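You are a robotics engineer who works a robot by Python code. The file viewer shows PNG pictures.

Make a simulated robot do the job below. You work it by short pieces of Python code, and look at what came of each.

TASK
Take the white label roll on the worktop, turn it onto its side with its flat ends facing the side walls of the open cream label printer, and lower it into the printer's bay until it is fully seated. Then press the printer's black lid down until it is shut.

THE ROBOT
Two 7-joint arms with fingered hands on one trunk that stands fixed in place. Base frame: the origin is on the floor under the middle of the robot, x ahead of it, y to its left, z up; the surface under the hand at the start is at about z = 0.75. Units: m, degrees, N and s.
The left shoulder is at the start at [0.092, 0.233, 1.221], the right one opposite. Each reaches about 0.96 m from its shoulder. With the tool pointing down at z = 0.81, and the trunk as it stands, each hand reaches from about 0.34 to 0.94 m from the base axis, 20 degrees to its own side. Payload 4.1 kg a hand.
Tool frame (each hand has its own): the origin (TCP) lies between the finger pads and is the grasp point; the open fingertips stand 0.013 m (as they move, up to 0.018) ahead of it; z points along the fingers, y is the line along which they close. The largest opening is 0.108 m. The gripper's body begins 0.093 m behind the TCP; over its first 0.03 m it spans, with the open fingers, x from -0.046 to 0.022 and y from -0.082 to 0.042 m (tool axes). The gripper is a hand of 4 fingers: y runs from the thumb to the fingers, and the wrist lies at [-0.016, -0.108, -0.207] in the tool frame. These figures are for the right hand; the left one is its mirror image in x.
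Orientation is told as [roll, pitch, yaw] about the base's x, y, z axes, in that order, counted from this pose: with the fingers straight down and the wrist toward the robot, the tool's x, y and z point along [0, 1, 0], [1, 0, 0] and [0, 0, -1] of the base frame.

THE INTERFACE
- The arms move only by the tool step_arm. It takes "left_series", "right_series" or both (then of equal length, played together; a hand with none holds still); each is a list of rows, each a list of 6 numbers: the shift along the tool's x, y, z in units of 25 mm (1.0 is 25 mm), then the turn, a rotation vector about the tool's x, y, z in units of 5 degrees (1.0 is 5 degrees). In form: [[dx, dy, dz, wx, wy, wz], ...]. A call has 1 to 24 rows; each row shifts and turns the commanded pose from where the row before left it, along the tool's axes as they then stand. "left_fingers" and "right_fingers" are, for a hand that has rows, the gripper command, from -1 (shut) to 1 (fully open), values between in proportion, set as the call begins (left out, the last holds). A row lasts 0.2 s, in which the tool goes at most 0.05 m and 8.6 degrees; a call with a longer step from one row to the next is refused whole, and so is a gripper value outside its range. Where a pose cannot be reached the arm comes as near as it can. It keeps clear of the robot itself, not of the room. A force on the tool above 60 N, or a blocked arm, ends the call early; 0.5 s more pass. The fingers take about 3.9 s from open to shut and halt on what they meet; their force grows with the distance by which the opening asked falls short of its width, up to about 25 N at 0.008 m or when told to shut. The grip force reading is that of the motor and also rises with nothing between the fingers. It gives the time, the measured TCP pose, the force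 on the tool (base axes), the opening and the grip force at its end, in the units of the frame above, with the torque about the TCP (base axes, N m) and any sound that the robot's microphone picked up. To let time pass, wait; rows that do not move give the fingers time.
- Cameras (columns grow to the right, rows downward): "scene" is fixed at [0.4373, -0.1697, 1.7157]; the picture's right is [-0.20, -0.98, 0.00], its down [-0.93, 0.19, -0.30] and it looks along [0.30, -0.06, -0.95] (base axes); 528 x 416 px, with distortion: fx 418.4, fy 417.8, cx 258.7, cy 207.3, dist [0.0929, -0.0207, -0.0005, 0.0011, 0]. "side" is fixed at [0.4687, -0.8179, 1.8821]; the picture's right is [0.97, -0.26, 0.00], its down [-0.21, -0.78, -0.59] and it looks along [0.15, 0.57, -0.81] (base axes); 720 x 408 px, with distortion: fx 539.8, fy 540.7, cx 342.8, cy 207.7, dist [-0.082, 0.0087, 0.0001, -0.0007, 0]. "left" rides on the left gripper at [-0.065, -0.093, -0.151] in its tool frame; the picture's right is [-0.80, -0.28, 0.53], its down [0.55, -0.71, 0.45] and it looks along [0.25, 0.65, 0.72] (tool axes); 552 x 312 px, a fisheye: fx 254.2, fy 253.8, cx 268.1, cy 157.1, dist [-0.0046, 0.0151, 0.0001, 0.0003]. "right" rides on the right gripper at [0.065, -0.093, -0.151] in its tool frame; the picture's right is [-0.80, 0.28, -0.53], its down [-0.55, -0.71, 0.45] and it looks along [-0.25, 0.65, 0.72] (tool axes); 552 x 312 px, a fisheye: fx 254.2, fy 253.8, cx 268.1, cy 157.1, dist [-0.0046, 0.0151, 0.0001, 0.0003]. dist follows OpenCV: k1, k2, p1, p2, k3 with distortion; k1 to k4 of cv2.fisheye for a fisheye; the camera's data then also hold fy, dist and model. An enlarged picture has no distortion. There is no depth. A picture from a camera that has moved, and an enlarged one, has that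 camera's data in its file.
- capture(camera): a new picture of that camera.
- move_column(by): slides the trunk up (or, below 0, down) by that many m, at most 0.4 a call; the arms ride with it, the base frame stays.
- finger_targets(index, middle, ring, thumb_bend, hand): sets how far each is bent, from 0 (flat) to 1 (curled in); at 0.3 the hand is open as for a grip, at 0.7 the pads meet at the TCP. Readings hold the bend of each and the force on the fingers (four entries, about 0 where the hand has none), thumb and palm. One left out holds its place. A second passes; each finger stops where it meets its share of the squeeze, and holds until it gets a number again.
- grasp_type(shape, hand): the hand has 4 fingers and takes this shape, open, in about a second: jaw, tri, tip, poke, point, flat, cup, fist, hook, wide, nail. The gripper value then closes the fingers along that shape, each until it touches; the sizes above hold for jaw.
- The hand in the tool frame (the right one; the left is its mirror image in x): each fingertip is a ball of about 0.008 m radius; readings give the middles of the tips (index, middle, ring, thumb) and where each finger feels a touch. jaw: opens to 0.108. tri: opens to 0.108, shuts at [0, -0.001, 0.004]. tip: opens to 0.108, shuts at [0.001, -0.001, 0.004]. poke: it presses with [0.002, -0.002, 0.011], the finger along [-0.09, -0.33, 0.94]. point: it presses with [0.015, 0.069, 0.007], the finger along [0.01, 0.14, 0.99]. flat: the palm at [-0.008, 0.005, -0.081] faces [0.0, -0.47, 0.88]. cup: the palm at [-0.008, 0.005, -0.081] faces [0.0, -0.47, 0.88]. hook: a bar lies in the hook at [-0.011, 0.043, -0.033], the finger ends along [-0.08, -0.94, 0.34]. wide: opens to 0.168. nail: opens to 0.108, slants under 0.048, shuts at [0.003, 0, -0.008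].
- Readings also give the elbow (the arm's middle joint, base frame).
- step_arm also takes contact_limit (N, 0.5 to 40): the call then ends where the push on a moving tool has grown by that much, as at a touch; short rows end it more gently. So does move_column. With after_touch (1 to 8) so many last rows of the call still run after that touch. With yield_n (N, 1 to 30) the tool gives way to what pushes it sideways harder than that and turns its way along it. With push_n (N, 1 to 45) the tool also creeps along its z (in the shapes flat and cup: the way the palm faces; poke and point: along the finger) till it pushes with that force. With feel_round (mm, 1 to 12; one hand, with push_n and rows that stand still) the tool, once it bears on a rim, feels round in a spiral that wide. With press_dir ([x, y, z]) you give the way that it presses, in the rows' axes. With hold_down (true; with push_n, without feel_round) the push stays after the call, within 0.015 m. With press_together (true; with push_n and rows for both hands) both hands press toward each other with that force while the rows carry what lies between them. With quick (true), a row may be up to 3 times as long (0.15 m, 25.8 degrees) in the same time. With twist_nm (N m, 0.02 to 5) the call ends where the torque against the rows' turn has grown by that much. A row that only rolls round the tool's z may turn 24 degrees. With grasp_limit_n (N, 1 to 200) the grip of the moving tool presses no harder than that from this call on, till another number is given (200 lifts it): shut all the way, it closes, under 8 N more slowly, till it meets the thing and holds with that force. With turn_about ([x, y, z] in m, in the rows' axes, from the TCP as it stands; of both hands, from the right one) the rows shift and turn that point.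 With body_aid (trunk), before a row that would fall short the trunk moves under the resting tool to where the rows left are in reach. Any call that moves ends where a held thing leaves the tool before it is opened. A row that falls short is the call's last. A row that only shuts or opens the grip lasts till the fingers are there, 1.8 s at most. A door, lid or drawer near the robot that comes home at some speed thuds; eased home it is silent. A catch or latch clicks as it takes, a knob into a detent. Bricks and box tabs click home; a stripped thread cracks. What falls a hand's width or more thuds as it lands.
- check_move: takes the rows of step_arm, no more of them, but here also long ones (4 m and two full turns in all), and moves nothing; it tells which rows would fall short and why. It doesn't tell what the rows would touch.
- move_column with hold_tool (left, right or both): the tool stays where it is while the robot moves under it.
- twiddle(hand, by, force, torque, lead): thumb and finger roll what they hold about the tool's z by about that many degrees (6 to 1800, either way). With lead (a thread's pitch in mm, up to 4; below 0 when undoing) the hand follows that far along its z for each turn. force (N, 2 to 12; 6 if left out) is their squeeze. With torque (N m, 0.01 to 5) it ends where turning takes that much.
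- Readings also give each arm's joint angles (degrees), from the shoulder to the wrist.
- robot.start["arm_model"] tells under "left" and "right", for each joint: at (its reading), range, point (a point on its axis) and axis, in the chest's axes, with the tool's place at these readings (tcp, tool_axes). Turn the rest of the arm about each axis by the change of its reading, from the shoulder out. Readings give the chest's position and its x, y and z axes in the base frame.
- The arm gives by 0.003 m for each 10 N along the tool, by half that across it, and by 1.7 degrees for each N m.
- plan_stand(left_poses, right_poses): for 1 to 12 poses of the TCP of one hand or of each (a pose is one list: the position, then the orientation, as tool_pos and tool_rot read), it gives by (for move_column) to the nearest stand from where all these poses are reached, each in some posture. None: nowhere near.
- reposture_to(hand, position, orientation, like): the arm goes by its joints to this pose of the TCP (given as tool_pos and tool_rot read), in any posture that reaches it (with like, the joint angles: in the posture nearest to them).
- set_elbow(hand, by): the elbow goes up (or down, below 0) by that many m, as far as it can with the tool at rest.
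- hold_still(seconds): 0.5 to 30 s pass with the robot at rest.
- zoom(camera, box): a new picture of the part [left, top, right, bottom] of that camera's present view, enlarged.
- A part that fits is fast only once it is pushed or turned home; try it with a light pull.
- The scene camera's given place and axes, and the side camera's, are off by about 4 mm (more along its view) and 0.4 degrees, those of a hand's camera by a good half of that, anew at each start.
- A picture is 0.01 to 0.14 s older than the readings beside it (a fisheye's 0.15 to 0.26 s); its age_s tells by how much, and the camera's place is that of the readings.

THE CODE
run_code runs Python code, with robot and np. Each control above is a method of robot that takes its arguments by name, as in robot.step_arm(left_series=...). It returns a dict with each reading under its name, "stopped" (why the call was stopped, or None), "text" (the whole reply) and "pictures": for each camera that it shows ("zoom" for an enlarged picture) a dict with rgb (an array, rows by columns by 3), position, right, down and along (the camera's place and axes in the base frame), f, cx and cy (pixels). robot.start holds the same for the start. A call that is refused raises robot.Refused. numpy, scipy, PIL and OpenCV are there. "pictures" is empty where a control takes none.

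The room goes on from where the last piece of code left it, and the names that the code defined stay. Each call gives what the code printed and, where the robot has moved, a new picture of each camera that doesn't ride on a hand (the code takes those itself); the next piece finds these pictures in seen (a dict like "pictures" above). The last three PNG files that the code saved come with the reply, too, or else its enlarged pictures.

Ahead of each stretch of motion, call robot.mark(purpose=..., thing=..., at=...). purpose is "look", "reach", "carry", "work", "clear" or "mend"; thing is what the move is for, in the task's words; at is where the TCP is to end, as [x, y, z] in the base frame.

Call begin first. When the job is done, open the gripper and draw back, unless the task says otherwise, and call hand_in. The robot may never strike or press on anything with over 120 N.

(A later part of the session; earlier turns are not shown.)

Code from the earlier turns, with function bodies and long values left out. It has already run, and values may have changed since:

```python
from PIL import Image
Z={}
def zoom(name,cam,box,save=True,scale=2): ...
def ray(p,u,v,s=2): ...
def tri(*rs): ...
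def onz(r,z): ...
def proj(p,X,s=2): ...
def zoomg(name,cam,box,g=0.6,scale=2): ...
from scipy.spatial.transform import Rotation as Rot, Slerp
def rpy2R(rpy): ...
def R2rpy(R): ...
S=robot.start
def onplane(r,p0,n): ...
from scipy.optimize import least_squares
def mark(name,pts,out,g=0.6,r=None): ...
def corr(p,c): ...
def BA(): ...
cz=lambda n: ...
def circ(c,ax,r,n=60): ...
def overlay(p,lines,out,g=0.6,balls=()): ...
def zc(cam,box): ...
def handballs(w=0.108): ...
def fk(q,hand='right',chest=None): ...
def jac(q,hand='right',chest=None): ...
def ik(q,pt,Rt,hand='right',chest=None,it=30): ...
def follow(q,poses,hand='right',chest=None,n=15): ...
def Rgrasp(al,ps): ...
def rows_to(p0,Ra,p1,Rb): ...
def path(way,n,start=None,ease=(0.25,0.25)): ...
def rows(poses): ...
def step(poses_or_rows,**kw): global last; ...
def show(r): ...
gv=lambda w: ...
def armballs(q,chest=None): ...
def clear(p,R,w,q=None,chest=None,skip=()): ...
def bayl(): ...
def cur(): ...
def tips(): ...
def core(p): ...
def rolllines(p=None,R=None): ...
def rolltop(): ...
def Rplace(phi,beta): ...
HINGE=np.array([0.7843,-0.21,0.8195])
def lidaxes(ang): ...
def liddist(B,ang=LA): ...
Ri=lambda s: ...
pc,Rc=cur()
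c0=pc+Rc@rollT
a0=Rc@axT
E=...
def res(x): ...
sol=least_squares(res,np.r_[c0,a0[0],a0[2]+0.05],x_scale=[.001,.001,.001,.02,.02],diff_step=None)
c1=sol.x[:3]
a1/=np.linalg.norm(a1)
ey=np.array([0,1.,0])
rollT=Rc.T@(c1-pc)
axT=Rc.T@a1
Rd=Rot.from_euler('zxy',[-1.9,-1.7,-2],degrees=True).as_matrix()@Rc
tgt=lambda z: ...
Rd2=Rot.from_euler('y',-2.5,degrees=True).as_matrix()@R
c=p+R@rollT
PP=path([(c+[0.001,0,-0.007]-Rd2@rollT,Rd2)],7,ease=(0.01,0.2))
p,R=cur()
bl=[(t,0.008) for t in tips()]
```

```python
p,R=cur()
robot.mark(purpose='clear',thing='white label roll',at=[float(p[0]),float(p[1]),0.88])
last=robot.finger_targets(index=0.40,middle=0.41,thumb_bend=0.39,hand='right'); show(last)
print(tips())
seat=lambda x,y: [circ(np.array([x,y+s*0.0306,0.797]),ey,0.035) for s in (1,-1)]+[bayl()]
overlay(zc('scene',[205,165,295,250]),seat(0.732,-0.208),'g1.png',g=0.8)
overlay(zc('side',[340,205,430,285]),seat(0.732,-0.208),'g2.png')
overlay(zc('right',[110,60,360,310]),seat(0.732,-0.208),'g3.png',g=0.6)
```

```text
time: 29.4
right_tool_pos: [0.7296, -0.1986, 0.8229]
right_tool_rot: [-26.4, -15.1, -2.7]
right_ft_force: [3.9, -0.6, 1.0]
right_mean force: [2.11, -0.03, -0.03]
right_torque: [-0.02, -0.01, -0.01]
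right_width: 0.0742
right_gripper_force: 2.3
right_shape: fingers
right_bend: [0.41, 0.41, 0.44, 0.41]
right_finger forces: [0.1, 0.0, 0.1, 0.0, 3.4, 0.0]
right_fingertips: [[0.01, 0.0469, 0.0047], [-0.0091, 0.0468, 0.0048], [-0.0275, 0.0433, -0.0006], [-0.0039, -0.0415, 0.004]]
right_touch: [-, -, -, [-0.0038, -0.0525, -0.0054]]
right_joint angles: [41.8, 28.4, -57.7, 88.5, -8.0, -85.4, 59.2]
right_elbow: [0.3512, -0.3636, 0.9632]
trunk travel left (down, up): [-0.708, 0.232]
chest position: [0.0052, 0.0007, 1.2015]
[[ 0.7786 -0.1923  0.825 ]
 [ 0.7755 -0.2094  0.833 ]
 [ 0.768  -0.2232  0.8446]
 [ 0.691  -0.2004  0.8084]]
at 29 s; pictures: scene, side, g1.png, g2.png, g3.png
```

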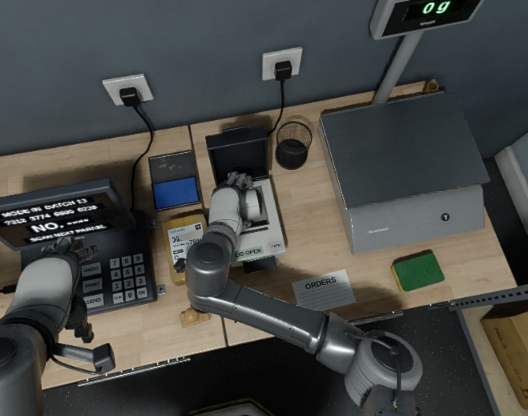

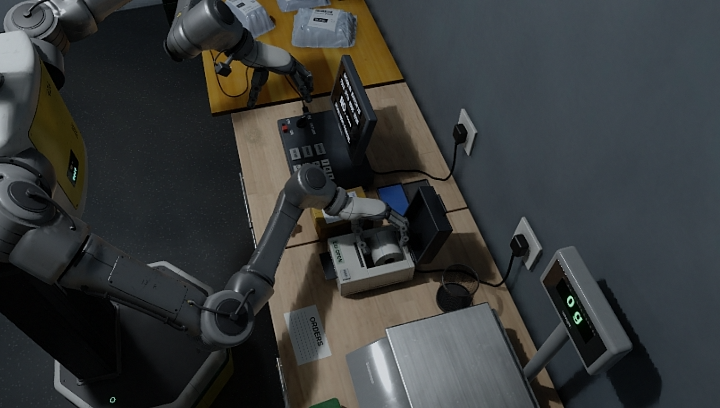

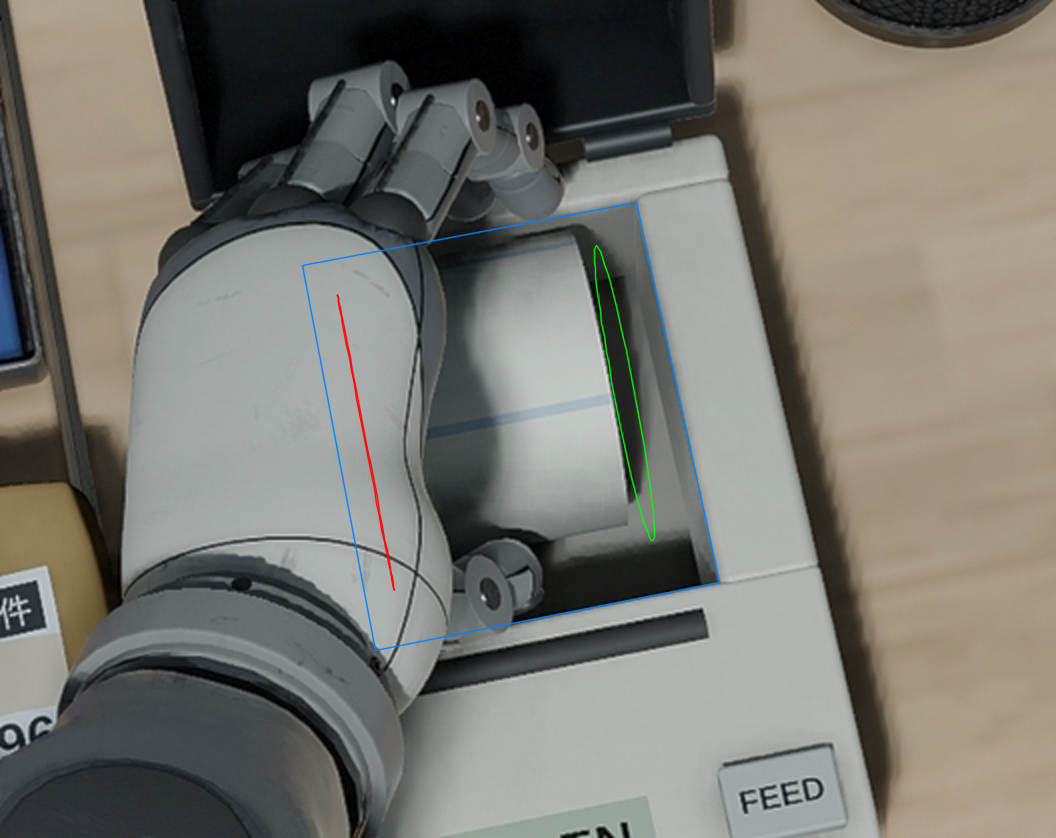

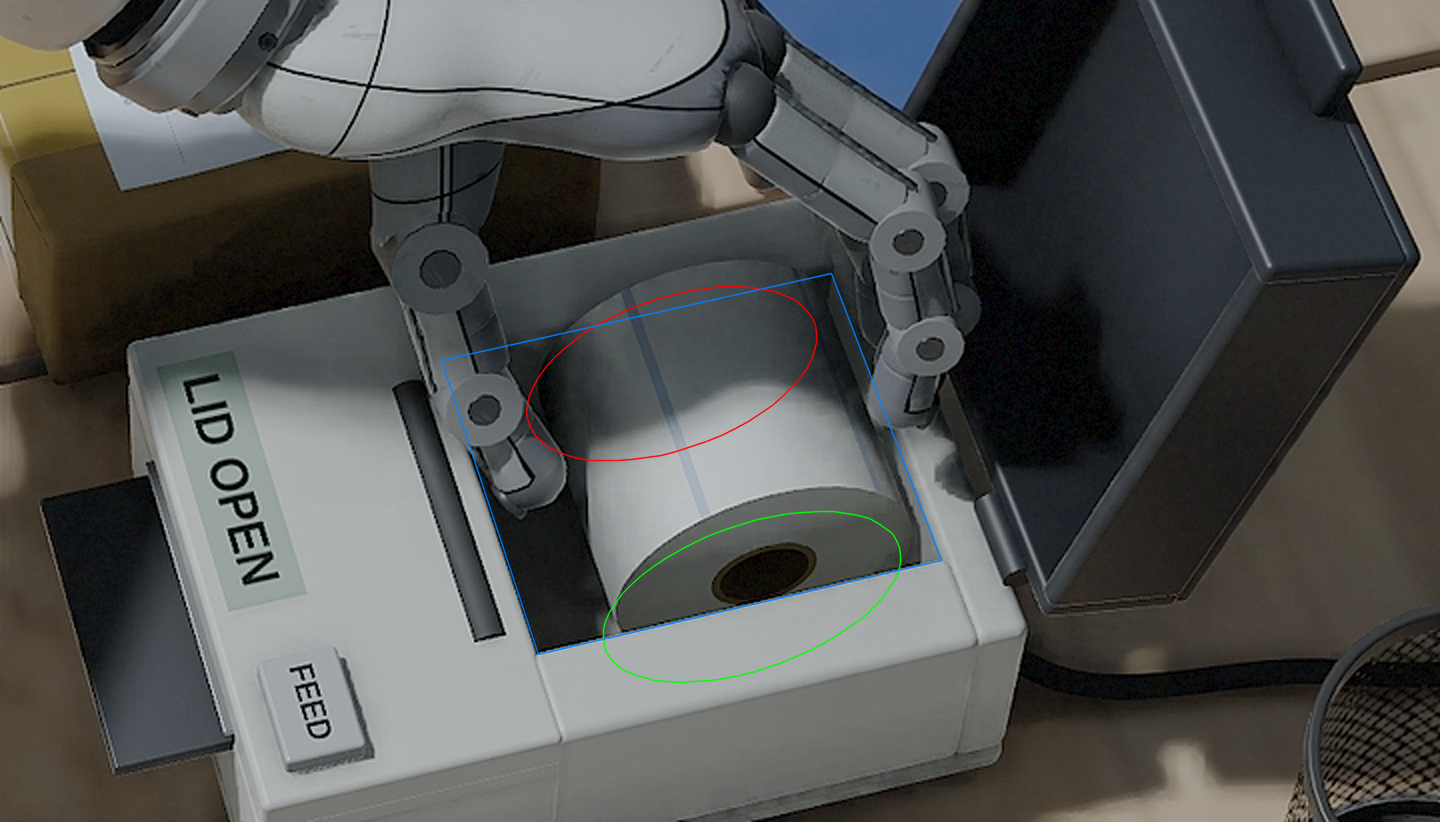

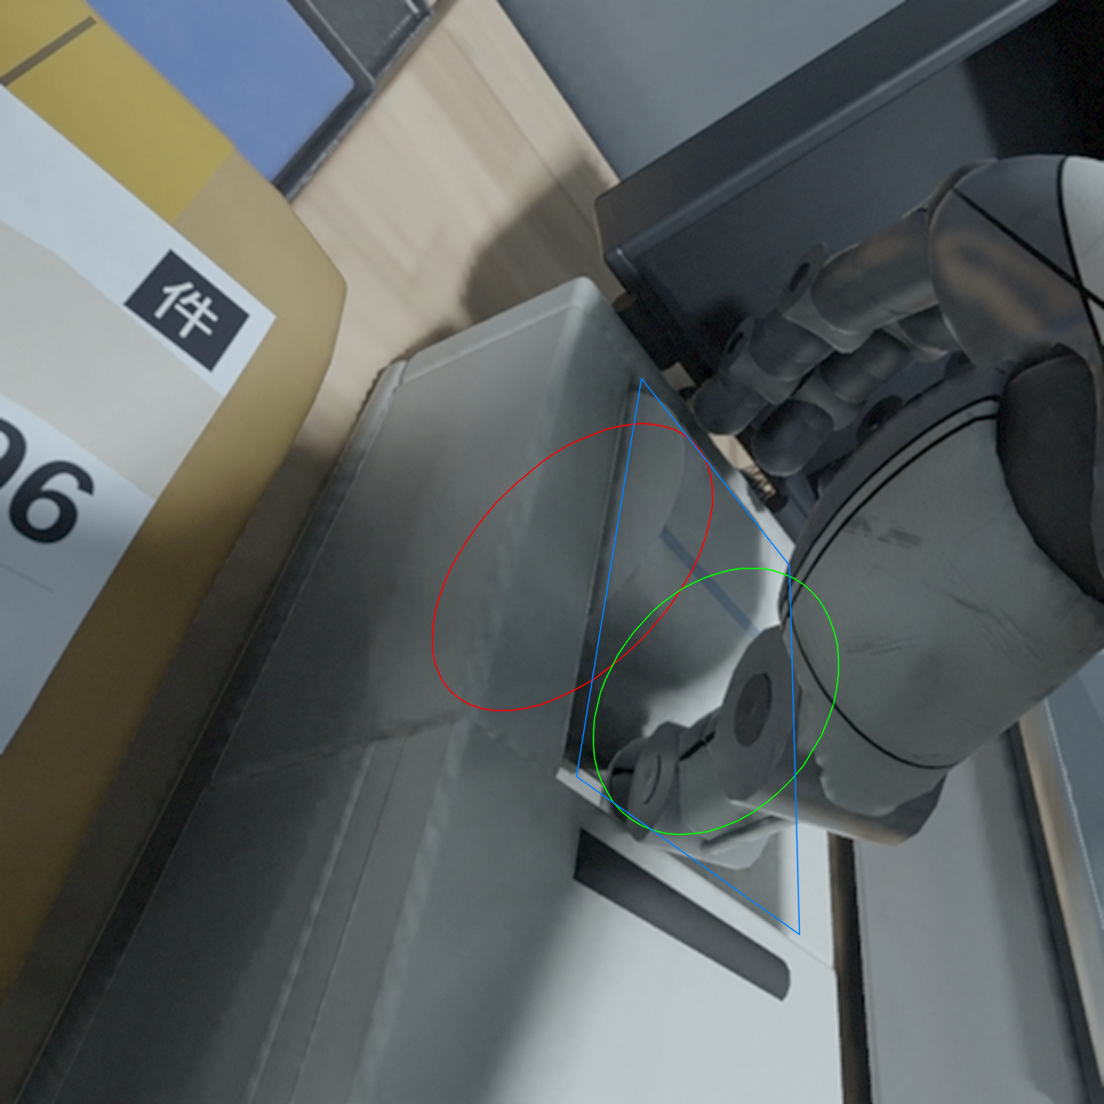

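```python
way=[(np.array([0.7335,-0.196,0.85]),cur()[1]),(np.array([0.745,-0.203,0.935]),rpy2R([-12,-8,-1])),(np.array([0.78,-0.207,0.987]),rpy2R([-4,-2,0])),(np.array([0.826,-0.207,0.975]),rpy2R([0,0,0])),(np.array([0.833,-0.207,0.921]),rpy2R([0,0,0]))]
PP=path(way,18); q=np.array(last['right_joint angles'])
for p,R in PP:
    q,e=ik(q,p,R); H=handballs(0.075); B=np.c_[p+H[:,:3]@R.T,H[:,3]]; d=liddist(B)
    print(p,q.round(),'lid',d.min().round(3),d.argmin())
print(robot.check_move(right_series=np.array(rows(PP)).tolist())['text'])
```

```text
[ 0.7308 -0.197   0.821 ] [ 42.  28. -58.  87.  -8. -84.  59.] lid -0.001 9
[ 0.731  -0.1968  0.8242] [ 42.  28. -58.  87.  -8. -84.  59.] lid -0.001 9
[ 0.7317 -0.1964  0.8318] [ 43.  28. -57.  88.  -7. -85.  59.] lid 0.001 9
[ 0.7329 -0.196   0.8439] [ 43.  28. -57.  89.  -6. -86.  58.] lid 0.003 9
[ 0.7346 -0.1962  0.8605] [ 44.  29. -55.  91.  -4. -87.  56.] lid 0.006 9
[ 0.7366 -0.1975  0.8808] [ 45.  31. -52.  94.   1. -87.  54.] lid 0.01 9
[ 0.739  -0.1996  0.9012] [ 46.  32. -49.  96.   6. -87.  52.] lid 0.013 9
[ 0.742  -0.2017  0.921 ] [ 46.  33. -45.  97.  11. -87.  50.] lid 0.015 16
[ 0.7463 -0.2034  0.9398] [ 48.  34. -42.  98.  16. -87.  49.] lid 0.016 17
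[ 0.7551 -0.2051  0.9616] [ 50.  34. -40.  97.  22. -88.  47.] lid 0.015 9
[ 0.7677 -0.2065  0.9804] [ 53.  34. -37.  94.  27. -88.  45.] lid 0.024 9
[ 0.7823 -0.207   0.9869] [ 55.  34. -36.  89.  31. -86.  43.] lid 0.024 9
[ 0.805  -0.207   0.9836] [ 57.  32. -36.  83.  33. -83.  41.] lid 0.014 9
[ 0.8244 -0.207   0.9767] [ 59.  31. -36.  76.  35. -80.  39.] lid 0.014 9
[ 0.8292 -0.207   0.9654] [ 59.  30. -36.  74.  35. -78.  38.] lid 0.01 9
[ 0.8317 -0.207   0.9494] [ 58.  30. -37.  73.  34. -76.  38.] lid 0.01 7
[ 0.8327 -0.207   0.935 ] [ 57.  29. -37.  72.  33. -74.  38.] lid 0.009 5
[ 0.833  -0.207   0.9251] [ 57.  29. -37.  71.  33. -73.  38.] lid 0.007 4
[ 0.833 -0.207  0.921] [ 56.  29. -38.  71.  33. -73.  38.] lid 0.006 4
every row is in reach
right fingertips at the last pose, as now bent (base frame): [[0.877, -0.198, 0.918], [0.877, -0.217, 0.918], [0.873, -0.235, 0.923], [0.788, -0.212, 0.918]]
at 29 s; pictures: scene, side
```

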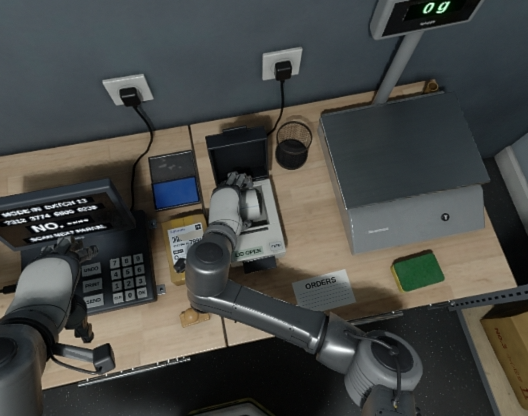

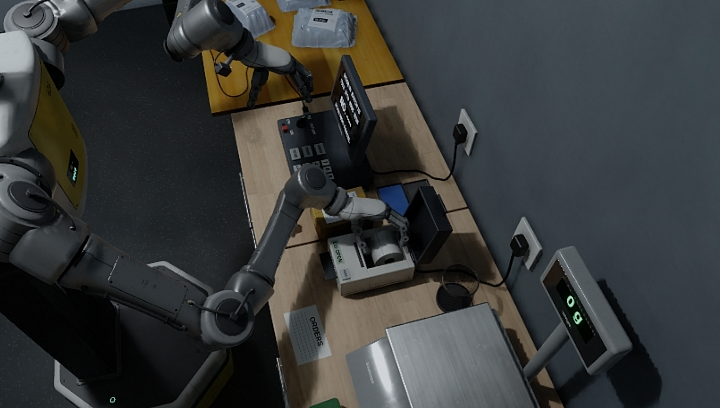

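```python
robot.mark(purpose='reach',thing="printer's black lid",at=[0.833,-0.207,0.921])
way[2]=(way[2][0]+[0,0,0.004],way[2][1]); way[3]=(way[3][0]+[0.002,0,0.004],way[3][1])
r=step(path(way,19))
print(cur()[0],tips())
bl=[(t,0.008) for t in tips()]
Z['s1']=zc('scene',[200,115,300,255]); overlay(Z['s1'],seat(0.736,-0.2025),'g1.png',g=0.8)
Z['s2']=zc('side',[340,170,460,290]); overlay(Z['s2'],seat(0.736,-0.2025),'g2.png',balls=bl)
Z['s3']=zc('side',[350,222,420,282]); overlay(Z['s3'],seat(0.736,-0.2025),'g3.png')
```

```text
time: 33.5
right_tool_pos: [0.8299, -0.2075, 0.9237]
right_tool_rot: [-0.2, -0.1, -0.2]
right_ft_force: [0.7, -0.1, -0.4]
right_torque: [0.01, -0.01, 0.0]
right_width: 0.0816
right_gripper_force: 0.0
right_shape: fingers
right_bend: [0.4, 0.41, 0.44, 0.39]
right_finger forces: [0.0, 0.0, 0.0, 0.0, 0.0, 0.1]
right_fingertips: [[0.0083, 0.0479, 0.0043], [-0.0102, 0.0469, 0.0039], [-0.0275, 0.0433, -0.0006], [-0.0048, -0.0475, 0.0027]]
right_joint angles: [55.4, 29.1, -36.1, 74.0, 31.5, -75.2, 38.4]
right_elbow: [0.4137, -0.3539, 1.0458]
right joints allow a turn about the tool's z of: [80.0, -70.0]
trunk travel left (down, up): [-0.708, 0.232]
chest position: [0.0052, 0.0005, 1.2013]
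[ 0.8305 -0.2075  0.9223] [[ 0.8784 -0.1992  0.9179]
 [ 0.8774 -0.2177  0.9184]
 [ 0.8738 -0.235   0.9229]
 [ 0.783  -0.2123  0.9197]]
at 34 s; pictures: scene, side, g1.png, g2.png, g3.png
```

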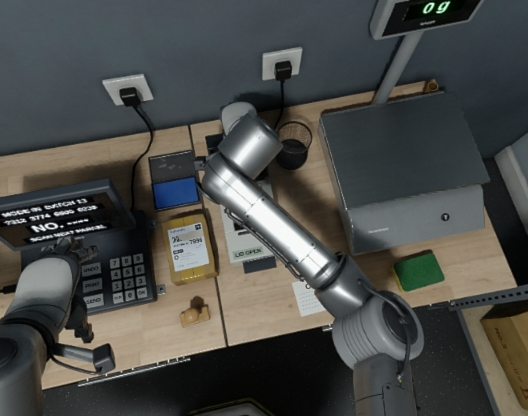

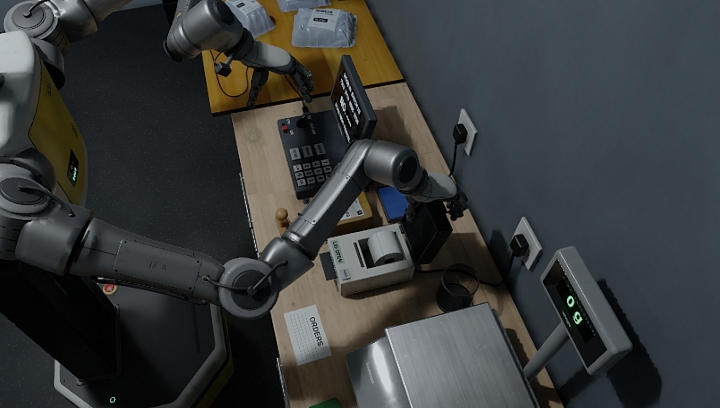

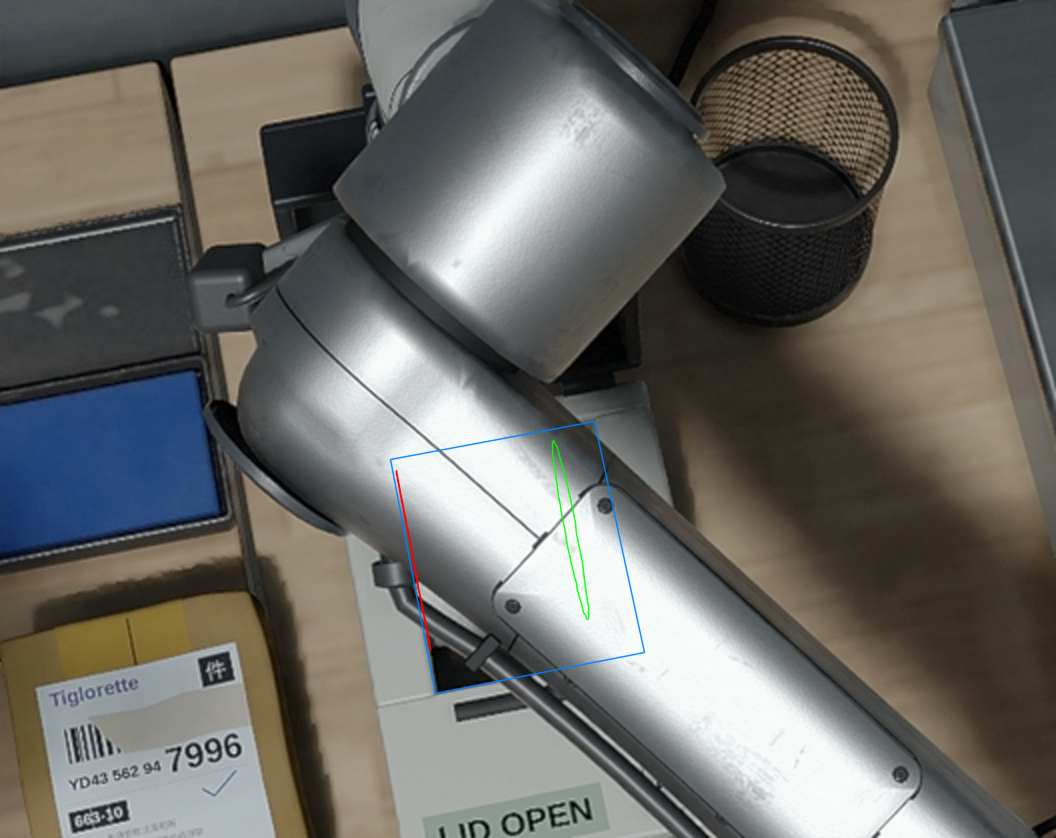

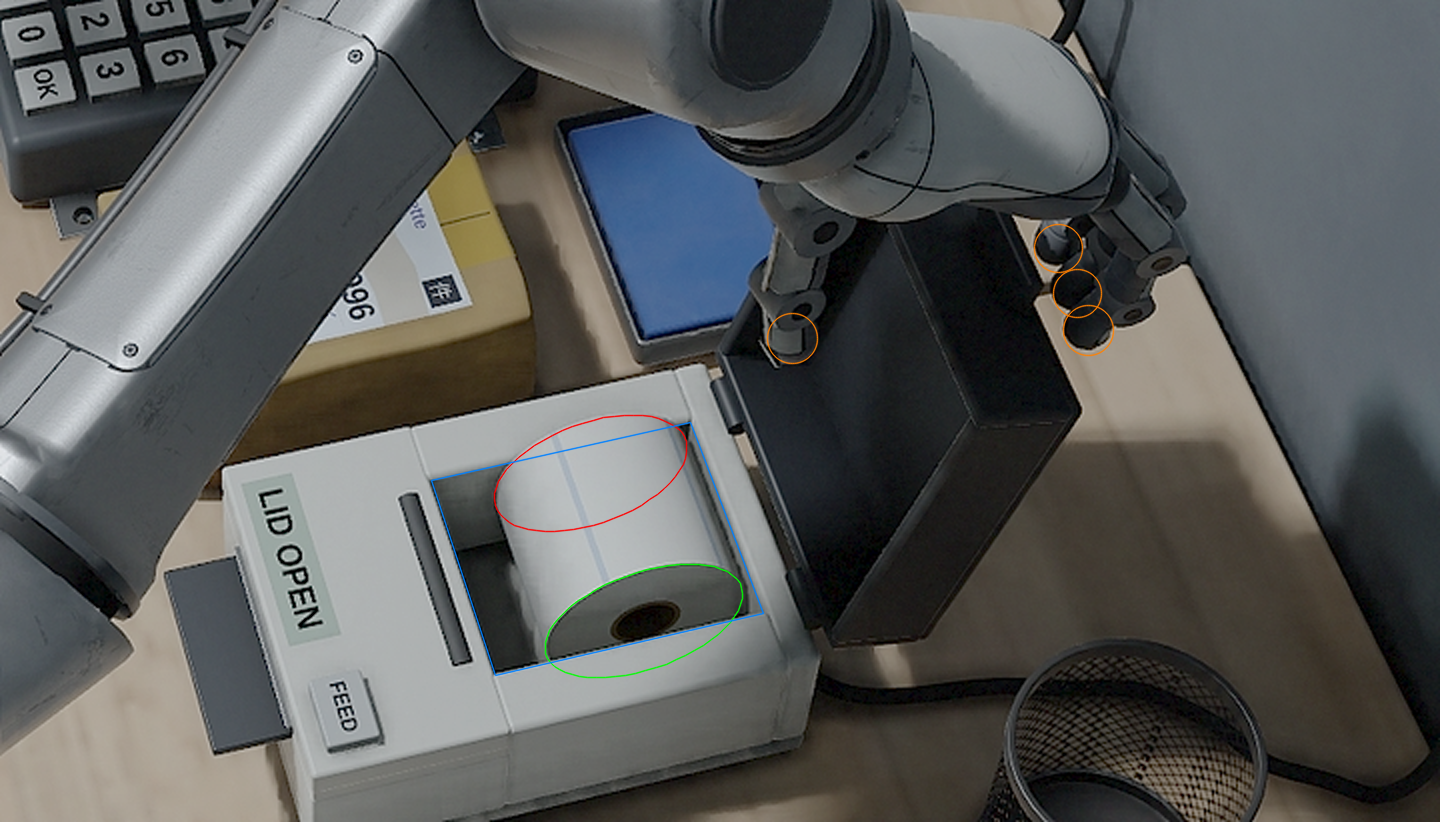

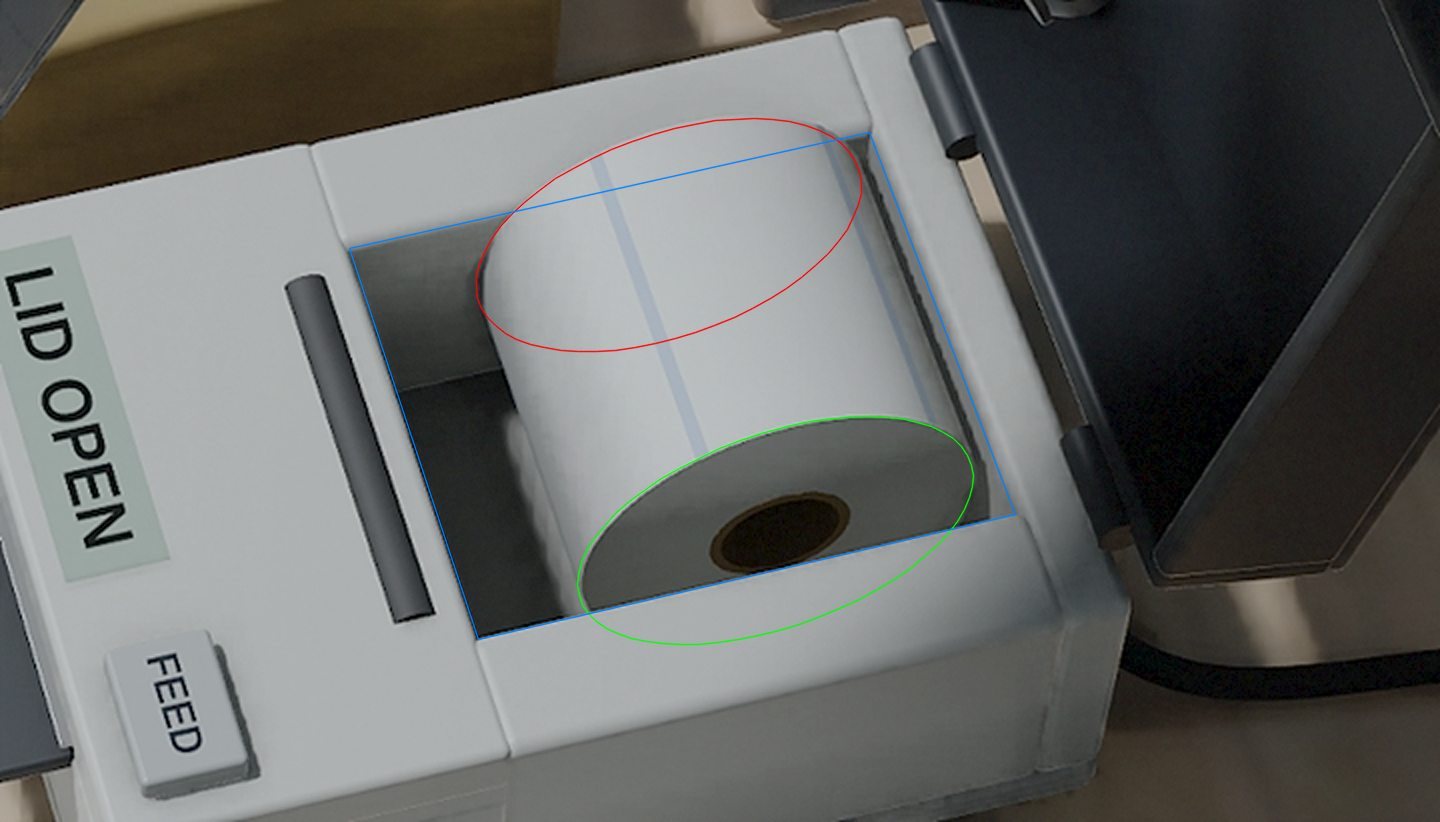

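```python
def lidpose(ang,pitch=0,r1=0.114,r2=0.044,ty=0.033):
    e1,e2=lidaxes(ang); R=rpy2R([0,pitch,0]); t=HINGE+e1*r1+e2*r2; t[1]=-0.207
    return (t-R@np.array([0,ty,0.004]),R)
robot.mark(purpose='work',thing="printer's black lid",at=[float(x) for x in lidpose(0,-8)[0]])
way=[lidpose(a) for a in (100,90,80,70,62,55)]
r=step(path(way,12,ease=(0.45,0.3)),right_fingers=gv(0.05))
print(cur()[0],way[-1][0],tips())
def lidlines(ang):
    e1,e2=lidaxes(ang); return [np.array([HINGE+e1*a+e2*b+ey*s for a,b in [(0,0),(0.13,0),(0.13,0.036),(0,0.036),(0,0)]]) for s in (-0.0612,0.0612)]
bl=[(t,0.008) for t in tips()]
overlay(zc('side',[320,160,450,290]),lidlines(55),'g2.png',balls=bl)
overlay(zc('right',[110,60,360,310]),lidlines(55),'g3.png',g=0.6)
```

```text
time: 36.2
right_tool_pos: [0.7206, -0.2065, 0.9406]
right_tool_rot: [-0.2, -0.2, -0.3]
right_ft_force: [-0.2, 0.5, -0.5]
right_torque: [-0.01, 0.01, 0.0]
right_width: 0.051
right_gripper_force: 0.0
right_shape: jaw
right_bend: [0.51, 0.51, 0.52, 0.51]
right_finger forces: [0.0, 0.0, 0.0, 0.0, 0.0, 0.0]
right_fingertips: [[0.0089, 0.0329, 0.0042], [-0.0095, 0.0331, 0.0035], [-0.0267, 0.0324, -0.0008], [-0.0033, -0.0335, 0.0025]]
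right_joint angles: [44.4, 35.4, -33.4, 102.9, 29.3, -89.5, 47.1]
right_elbow: [0.3618, -0.4049, 1.0021]
right joints allow a turn about the tool's z of: [50.0, -140.0]
trunk travel left (down, up): [-0.708, 0.232]
chest position: [0.0048, 0.0003, 1.2012]
[ 0.7221 -0.2061  0.9397] [ 0.722  -0.207   0.9421] [[ 0.755  -0.1972  0.9355]
 [ 0.7552 -0.2156  0.9362]
 [ 0.7544 -0.2328  0.9405]
 [ 0.6886 -0.2094  0.9372]]
at 36 s; pictures: scene, side, g2.png, g3.png
```

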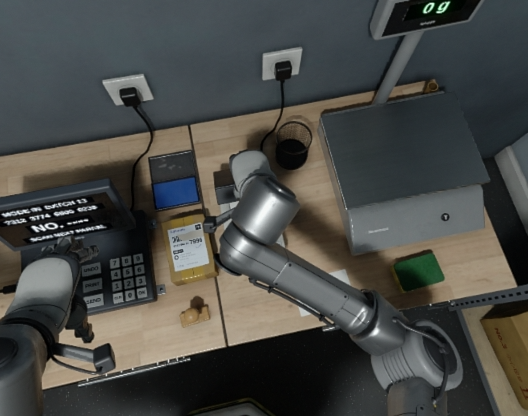

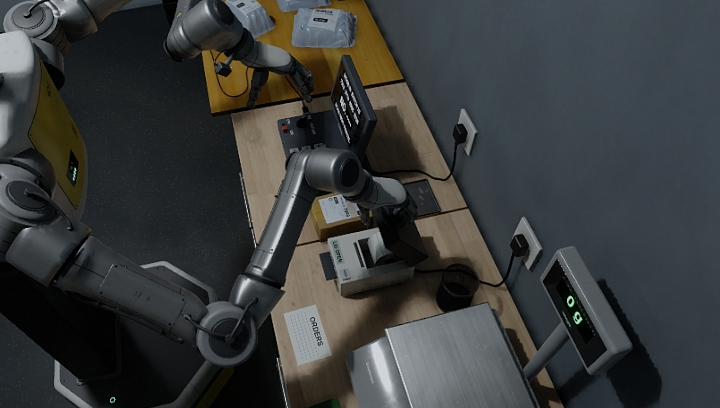

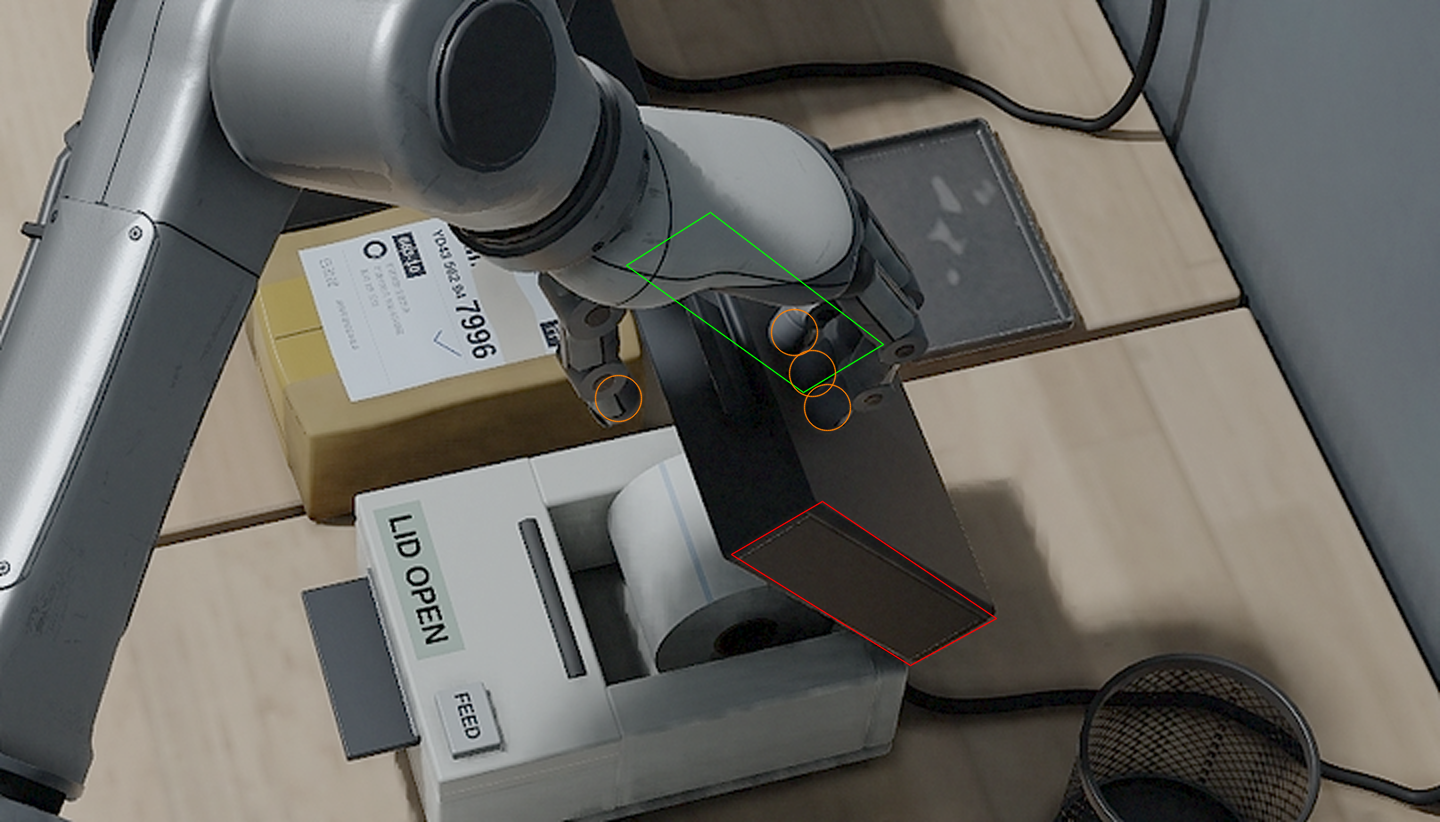

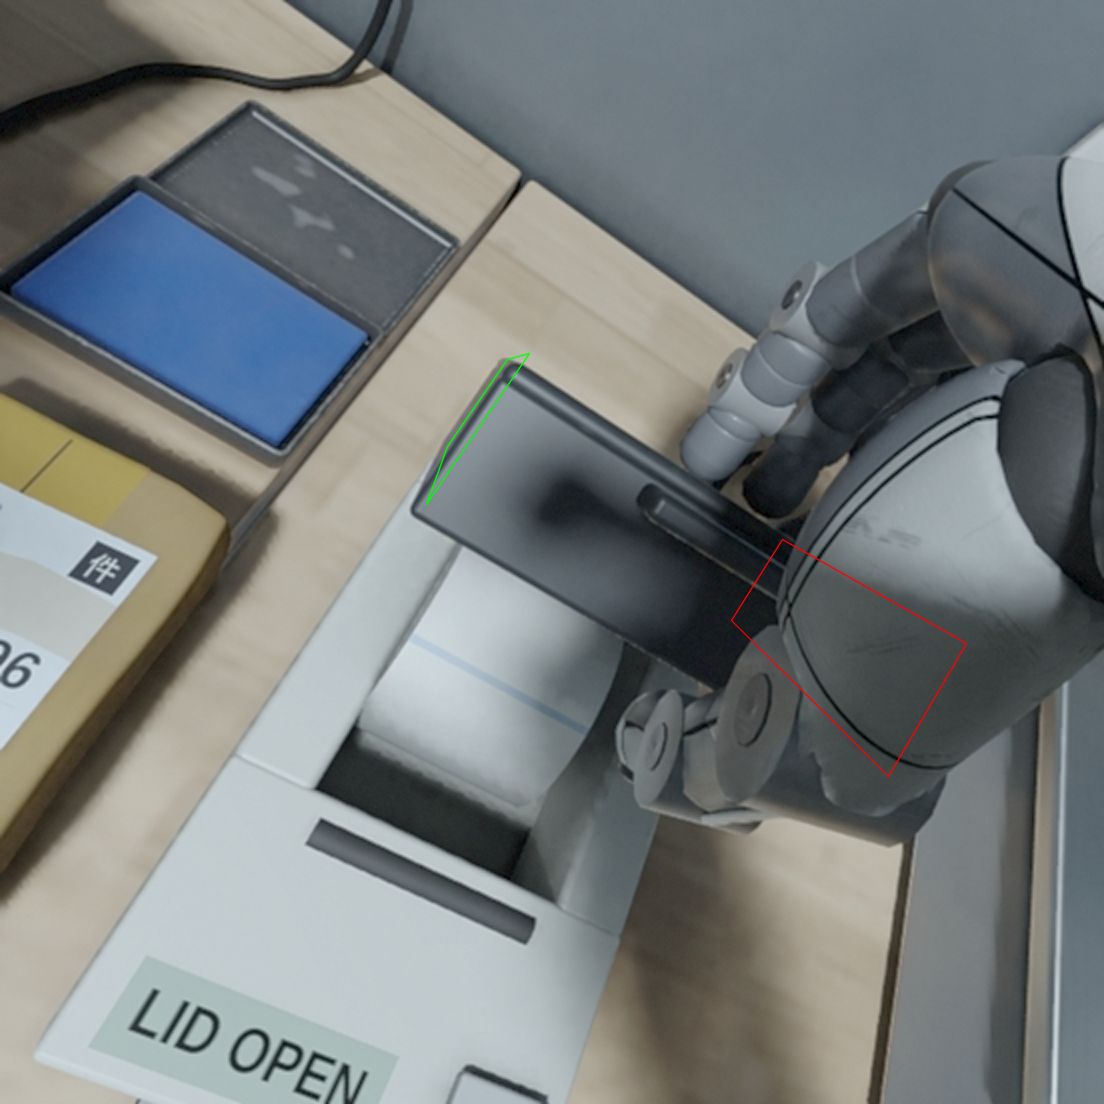

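```python
way=[lidpose(a,-8*(55-a)/46) for a in (46,37,28,18,9)]
r=step(path(way,9,ease=(0.25,0.3)))
if r['stopped'] is None and np.linalg.norm(r['right_ft_force'])<6:
    r=step(rows(path([lidpose(-1.5,-8)],9,ease=(0.05,0.6)))+[[0]*6]*2,contact_limit=14)
print(cur()[0],tips())
bl=[(t,0.008) for t in tips()]
overlay(zc('side',[320,195,430,300]),lidlines(0),'g2.png',balls=bl)
overlay(zc('right',[110,60,360,310]),[],'g3.png',g=0.6)
```

```text
time: 38.3
right_tool_pos: [0.6451, -0.209, 0.8834]
right_tool_rot: [-0.3, -8.2, -0.2]
right_ft_force: [0.4, -0.5, 0.2]
right_torque: [0.02, 0.02, -0.04]
right_width: 0.051
right_gripper_force: 0.1
right_shape: jaw
right_bend: [0.51, 0.51, 0.52, 0.51]
right_finger forces: [0.0, 0.1, 0.0, 0.0, 0.0, 0.0]
right_fingertips: [[0.0089, 0.0329, 0.0042], [-0.0095, 0.0331, 0.0035], [-0.0267, 0.0324, -0.0008], [-0.0033, -0.0335, 0.0025]]
right_joint angles: [28.8, 37.5, -36.8, 117.8, 13.4, -83.8, 53.2]
right_elbow: [0.2784, -0.4407, 0.9462]
right joints allow a turn about the tool's z of: [90.0, -240.0]
trunk travel left (down, up): [-0.708, 0.232]
chest position: [0.0051, -0.0003, 1.2008]
heard: click
time: 40.7
right_tool_pos: [0.6356, -0.2081, 0.8636]
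right_tool_rot: [0.1, -8.7, 0.1]
right_ft_force: [2.3, 0.0, 8.9]
right_mean force: [1.94, -0.51, 9.52]
right_torque: [-0.08, -0.35, 0.03]
right_width: 0.0511
right_gripper_force: 0.2
right_shape: jaw
right_bend: [0.52, 0.5, 0.52, 0.51]
right_finger forces: [1.3, 8.1, 0.1, 0.0, 0.0, 0.1]
right_fingertips: [[0.0078, 0.0324, 0.0041], [-0.0102, 0.0342, 0.0031], [-0.0267, 0.0324, -0.0008], [-0.0033, -0.0335, 0.0025]]
right_touch: [[0.0121, 0.0336, 0.0135], [-0.0115, 0.0328, 0.0129], -, -]
right_joint angles: [25.9, 37.2, -37.5, 117.8, 10.8, -81.0, 53.5]
right_elbow: [0.2631, -0.4428, 0.9336]
right joints allow a turn about the tool's z of: [90.0, -250.0]
trunk travel left (down, up): [-0.708, 0.232]
chest position: [0.0024, 0.0007, 1.2012]
[ 0.636  -0.2084  0.863 ] [[ 0.6686 -0.2005  0.8639]
 [ 0.6703 -0.2185  0.865 ]
 [ 0.668  -0.2351  0.8686]
 [ 0.6033 -0.2118  0.8554]]
at 41 s; pictures: scene, side, g2.png, g3.png
```

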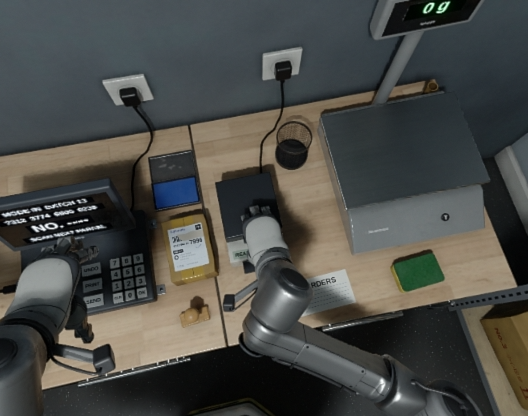

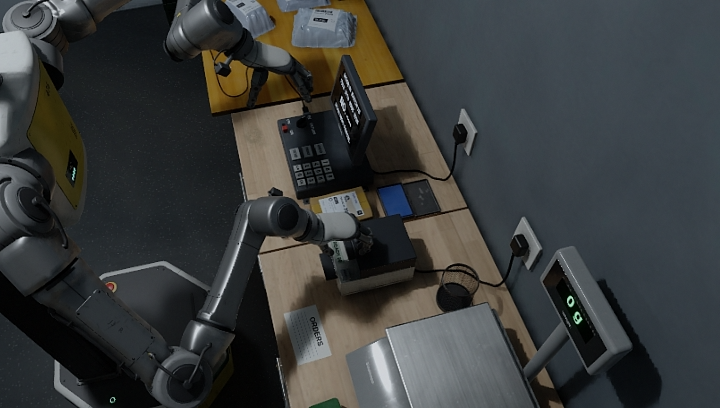

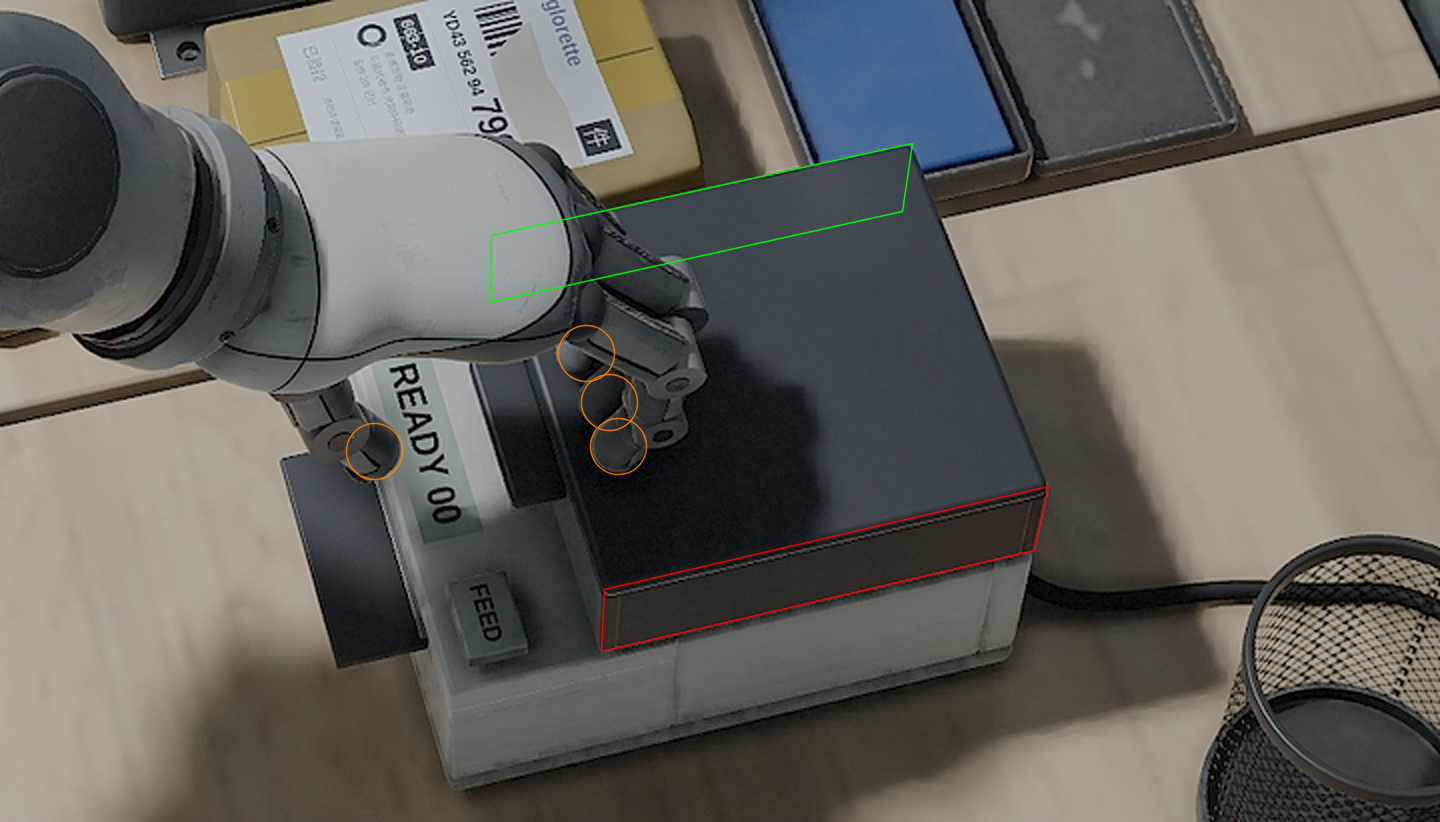

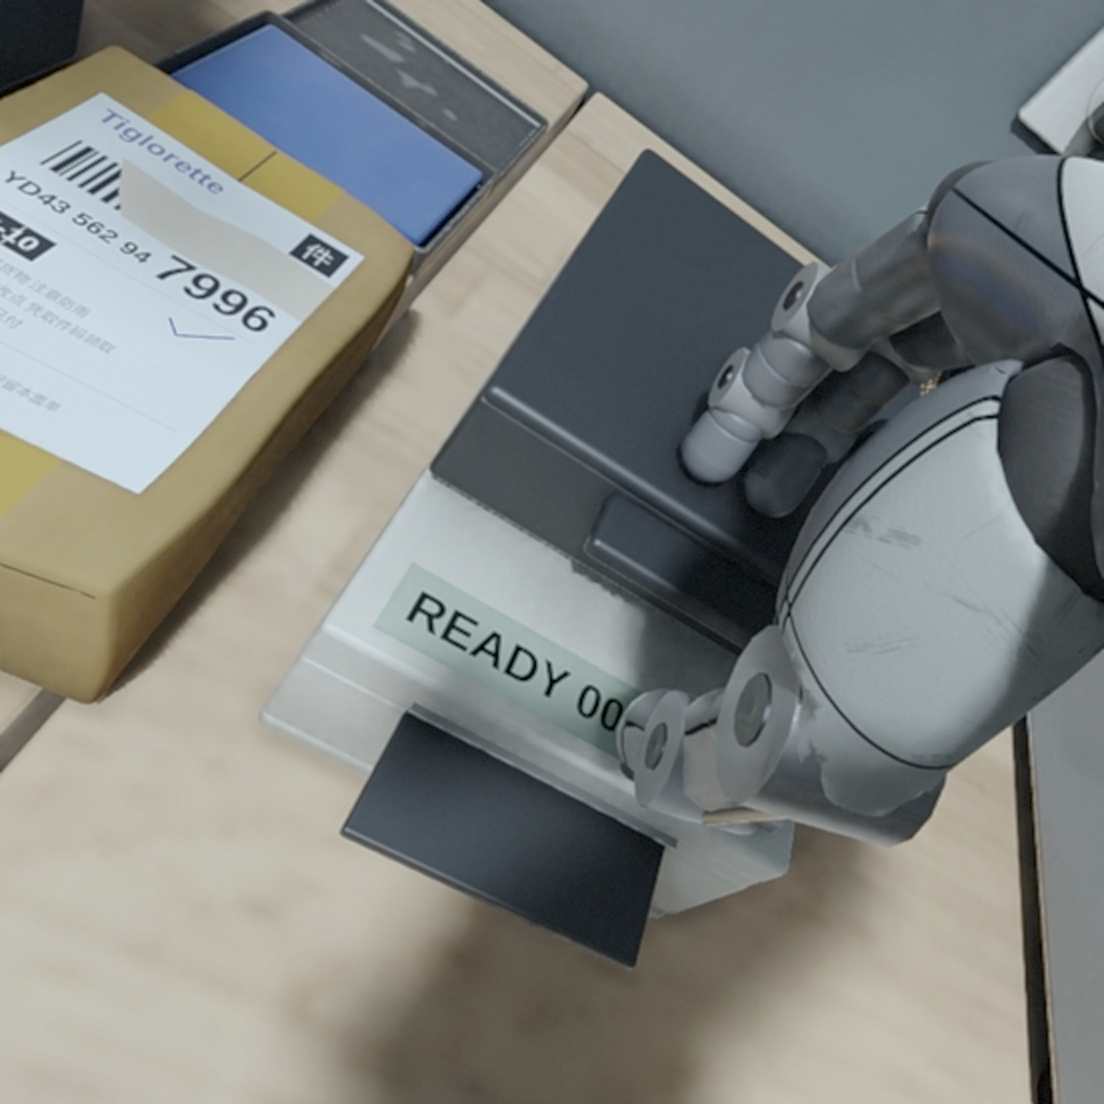

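```python
end=np.array([0.58,-0.34,1.03])
robot.mark(purpose='clear',thing="printer's black lid",at=end.tolist())
p,R=cur()
r=step(path([(p+[-0.003,-0.002,0.045],R),(end,rpy2R([0,-4,0]))],11,ease=(0.2,0.35)),right_fingers=1.0)
overlay(zc('side',[310,195,440,305]),lidlines(0),'g2.png')
overlay(zc('scene',[190,150,320,290]),[],'g1.png',g=0.8)
now=robot.capture(camera='scene')['pictures']['scene']['rgb']
Image.fromarray(np.hstack([S['pictures']['scene']['rgb'],now])).resize((1584,624)).save('g3.png')
```

```text
time: 43.9
right_tool_pos: [0.5791, -0.3393, 1.026]
right_tool_rot: [-0.1, -3.5, 0.1]
right_ft_force: [0.3, -0.1, 0.2]
right_torque: [-0.01, -0.01, 0.02]
right_width: 0.1046
right_gripper_force: 0.0
right_shape: jaw
right_bend: [0.3, 0.3, 0.3, 0.31]
right_finger forces: [0.0, 0.0, 0.1, 0.0, 0.0, 0.1]
right_fingertips: [[0.0087, 0.061, 0.0047], [-0.0107, 0.0626, 0.0042], [-0.0278, 0.0619, 0.0003], [-0.0074, -0.0611, 0.0016]]
right_joint angles: [27.1, 54.7, -11.3, 132.9, 43.8, -97.4, 46.3]
right_elbow: [0.2507, -0.5331, 1.023]
right joints allow a turn about the tool's z of: [100.0, -230.0]
trunk travel left (down, up): [-0.708, 0.232]
chest position: [0.0039, -0.0011, 1.2004]
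at 44 s; pictures: scene, side, g2.png, g1.png, g3.png
```

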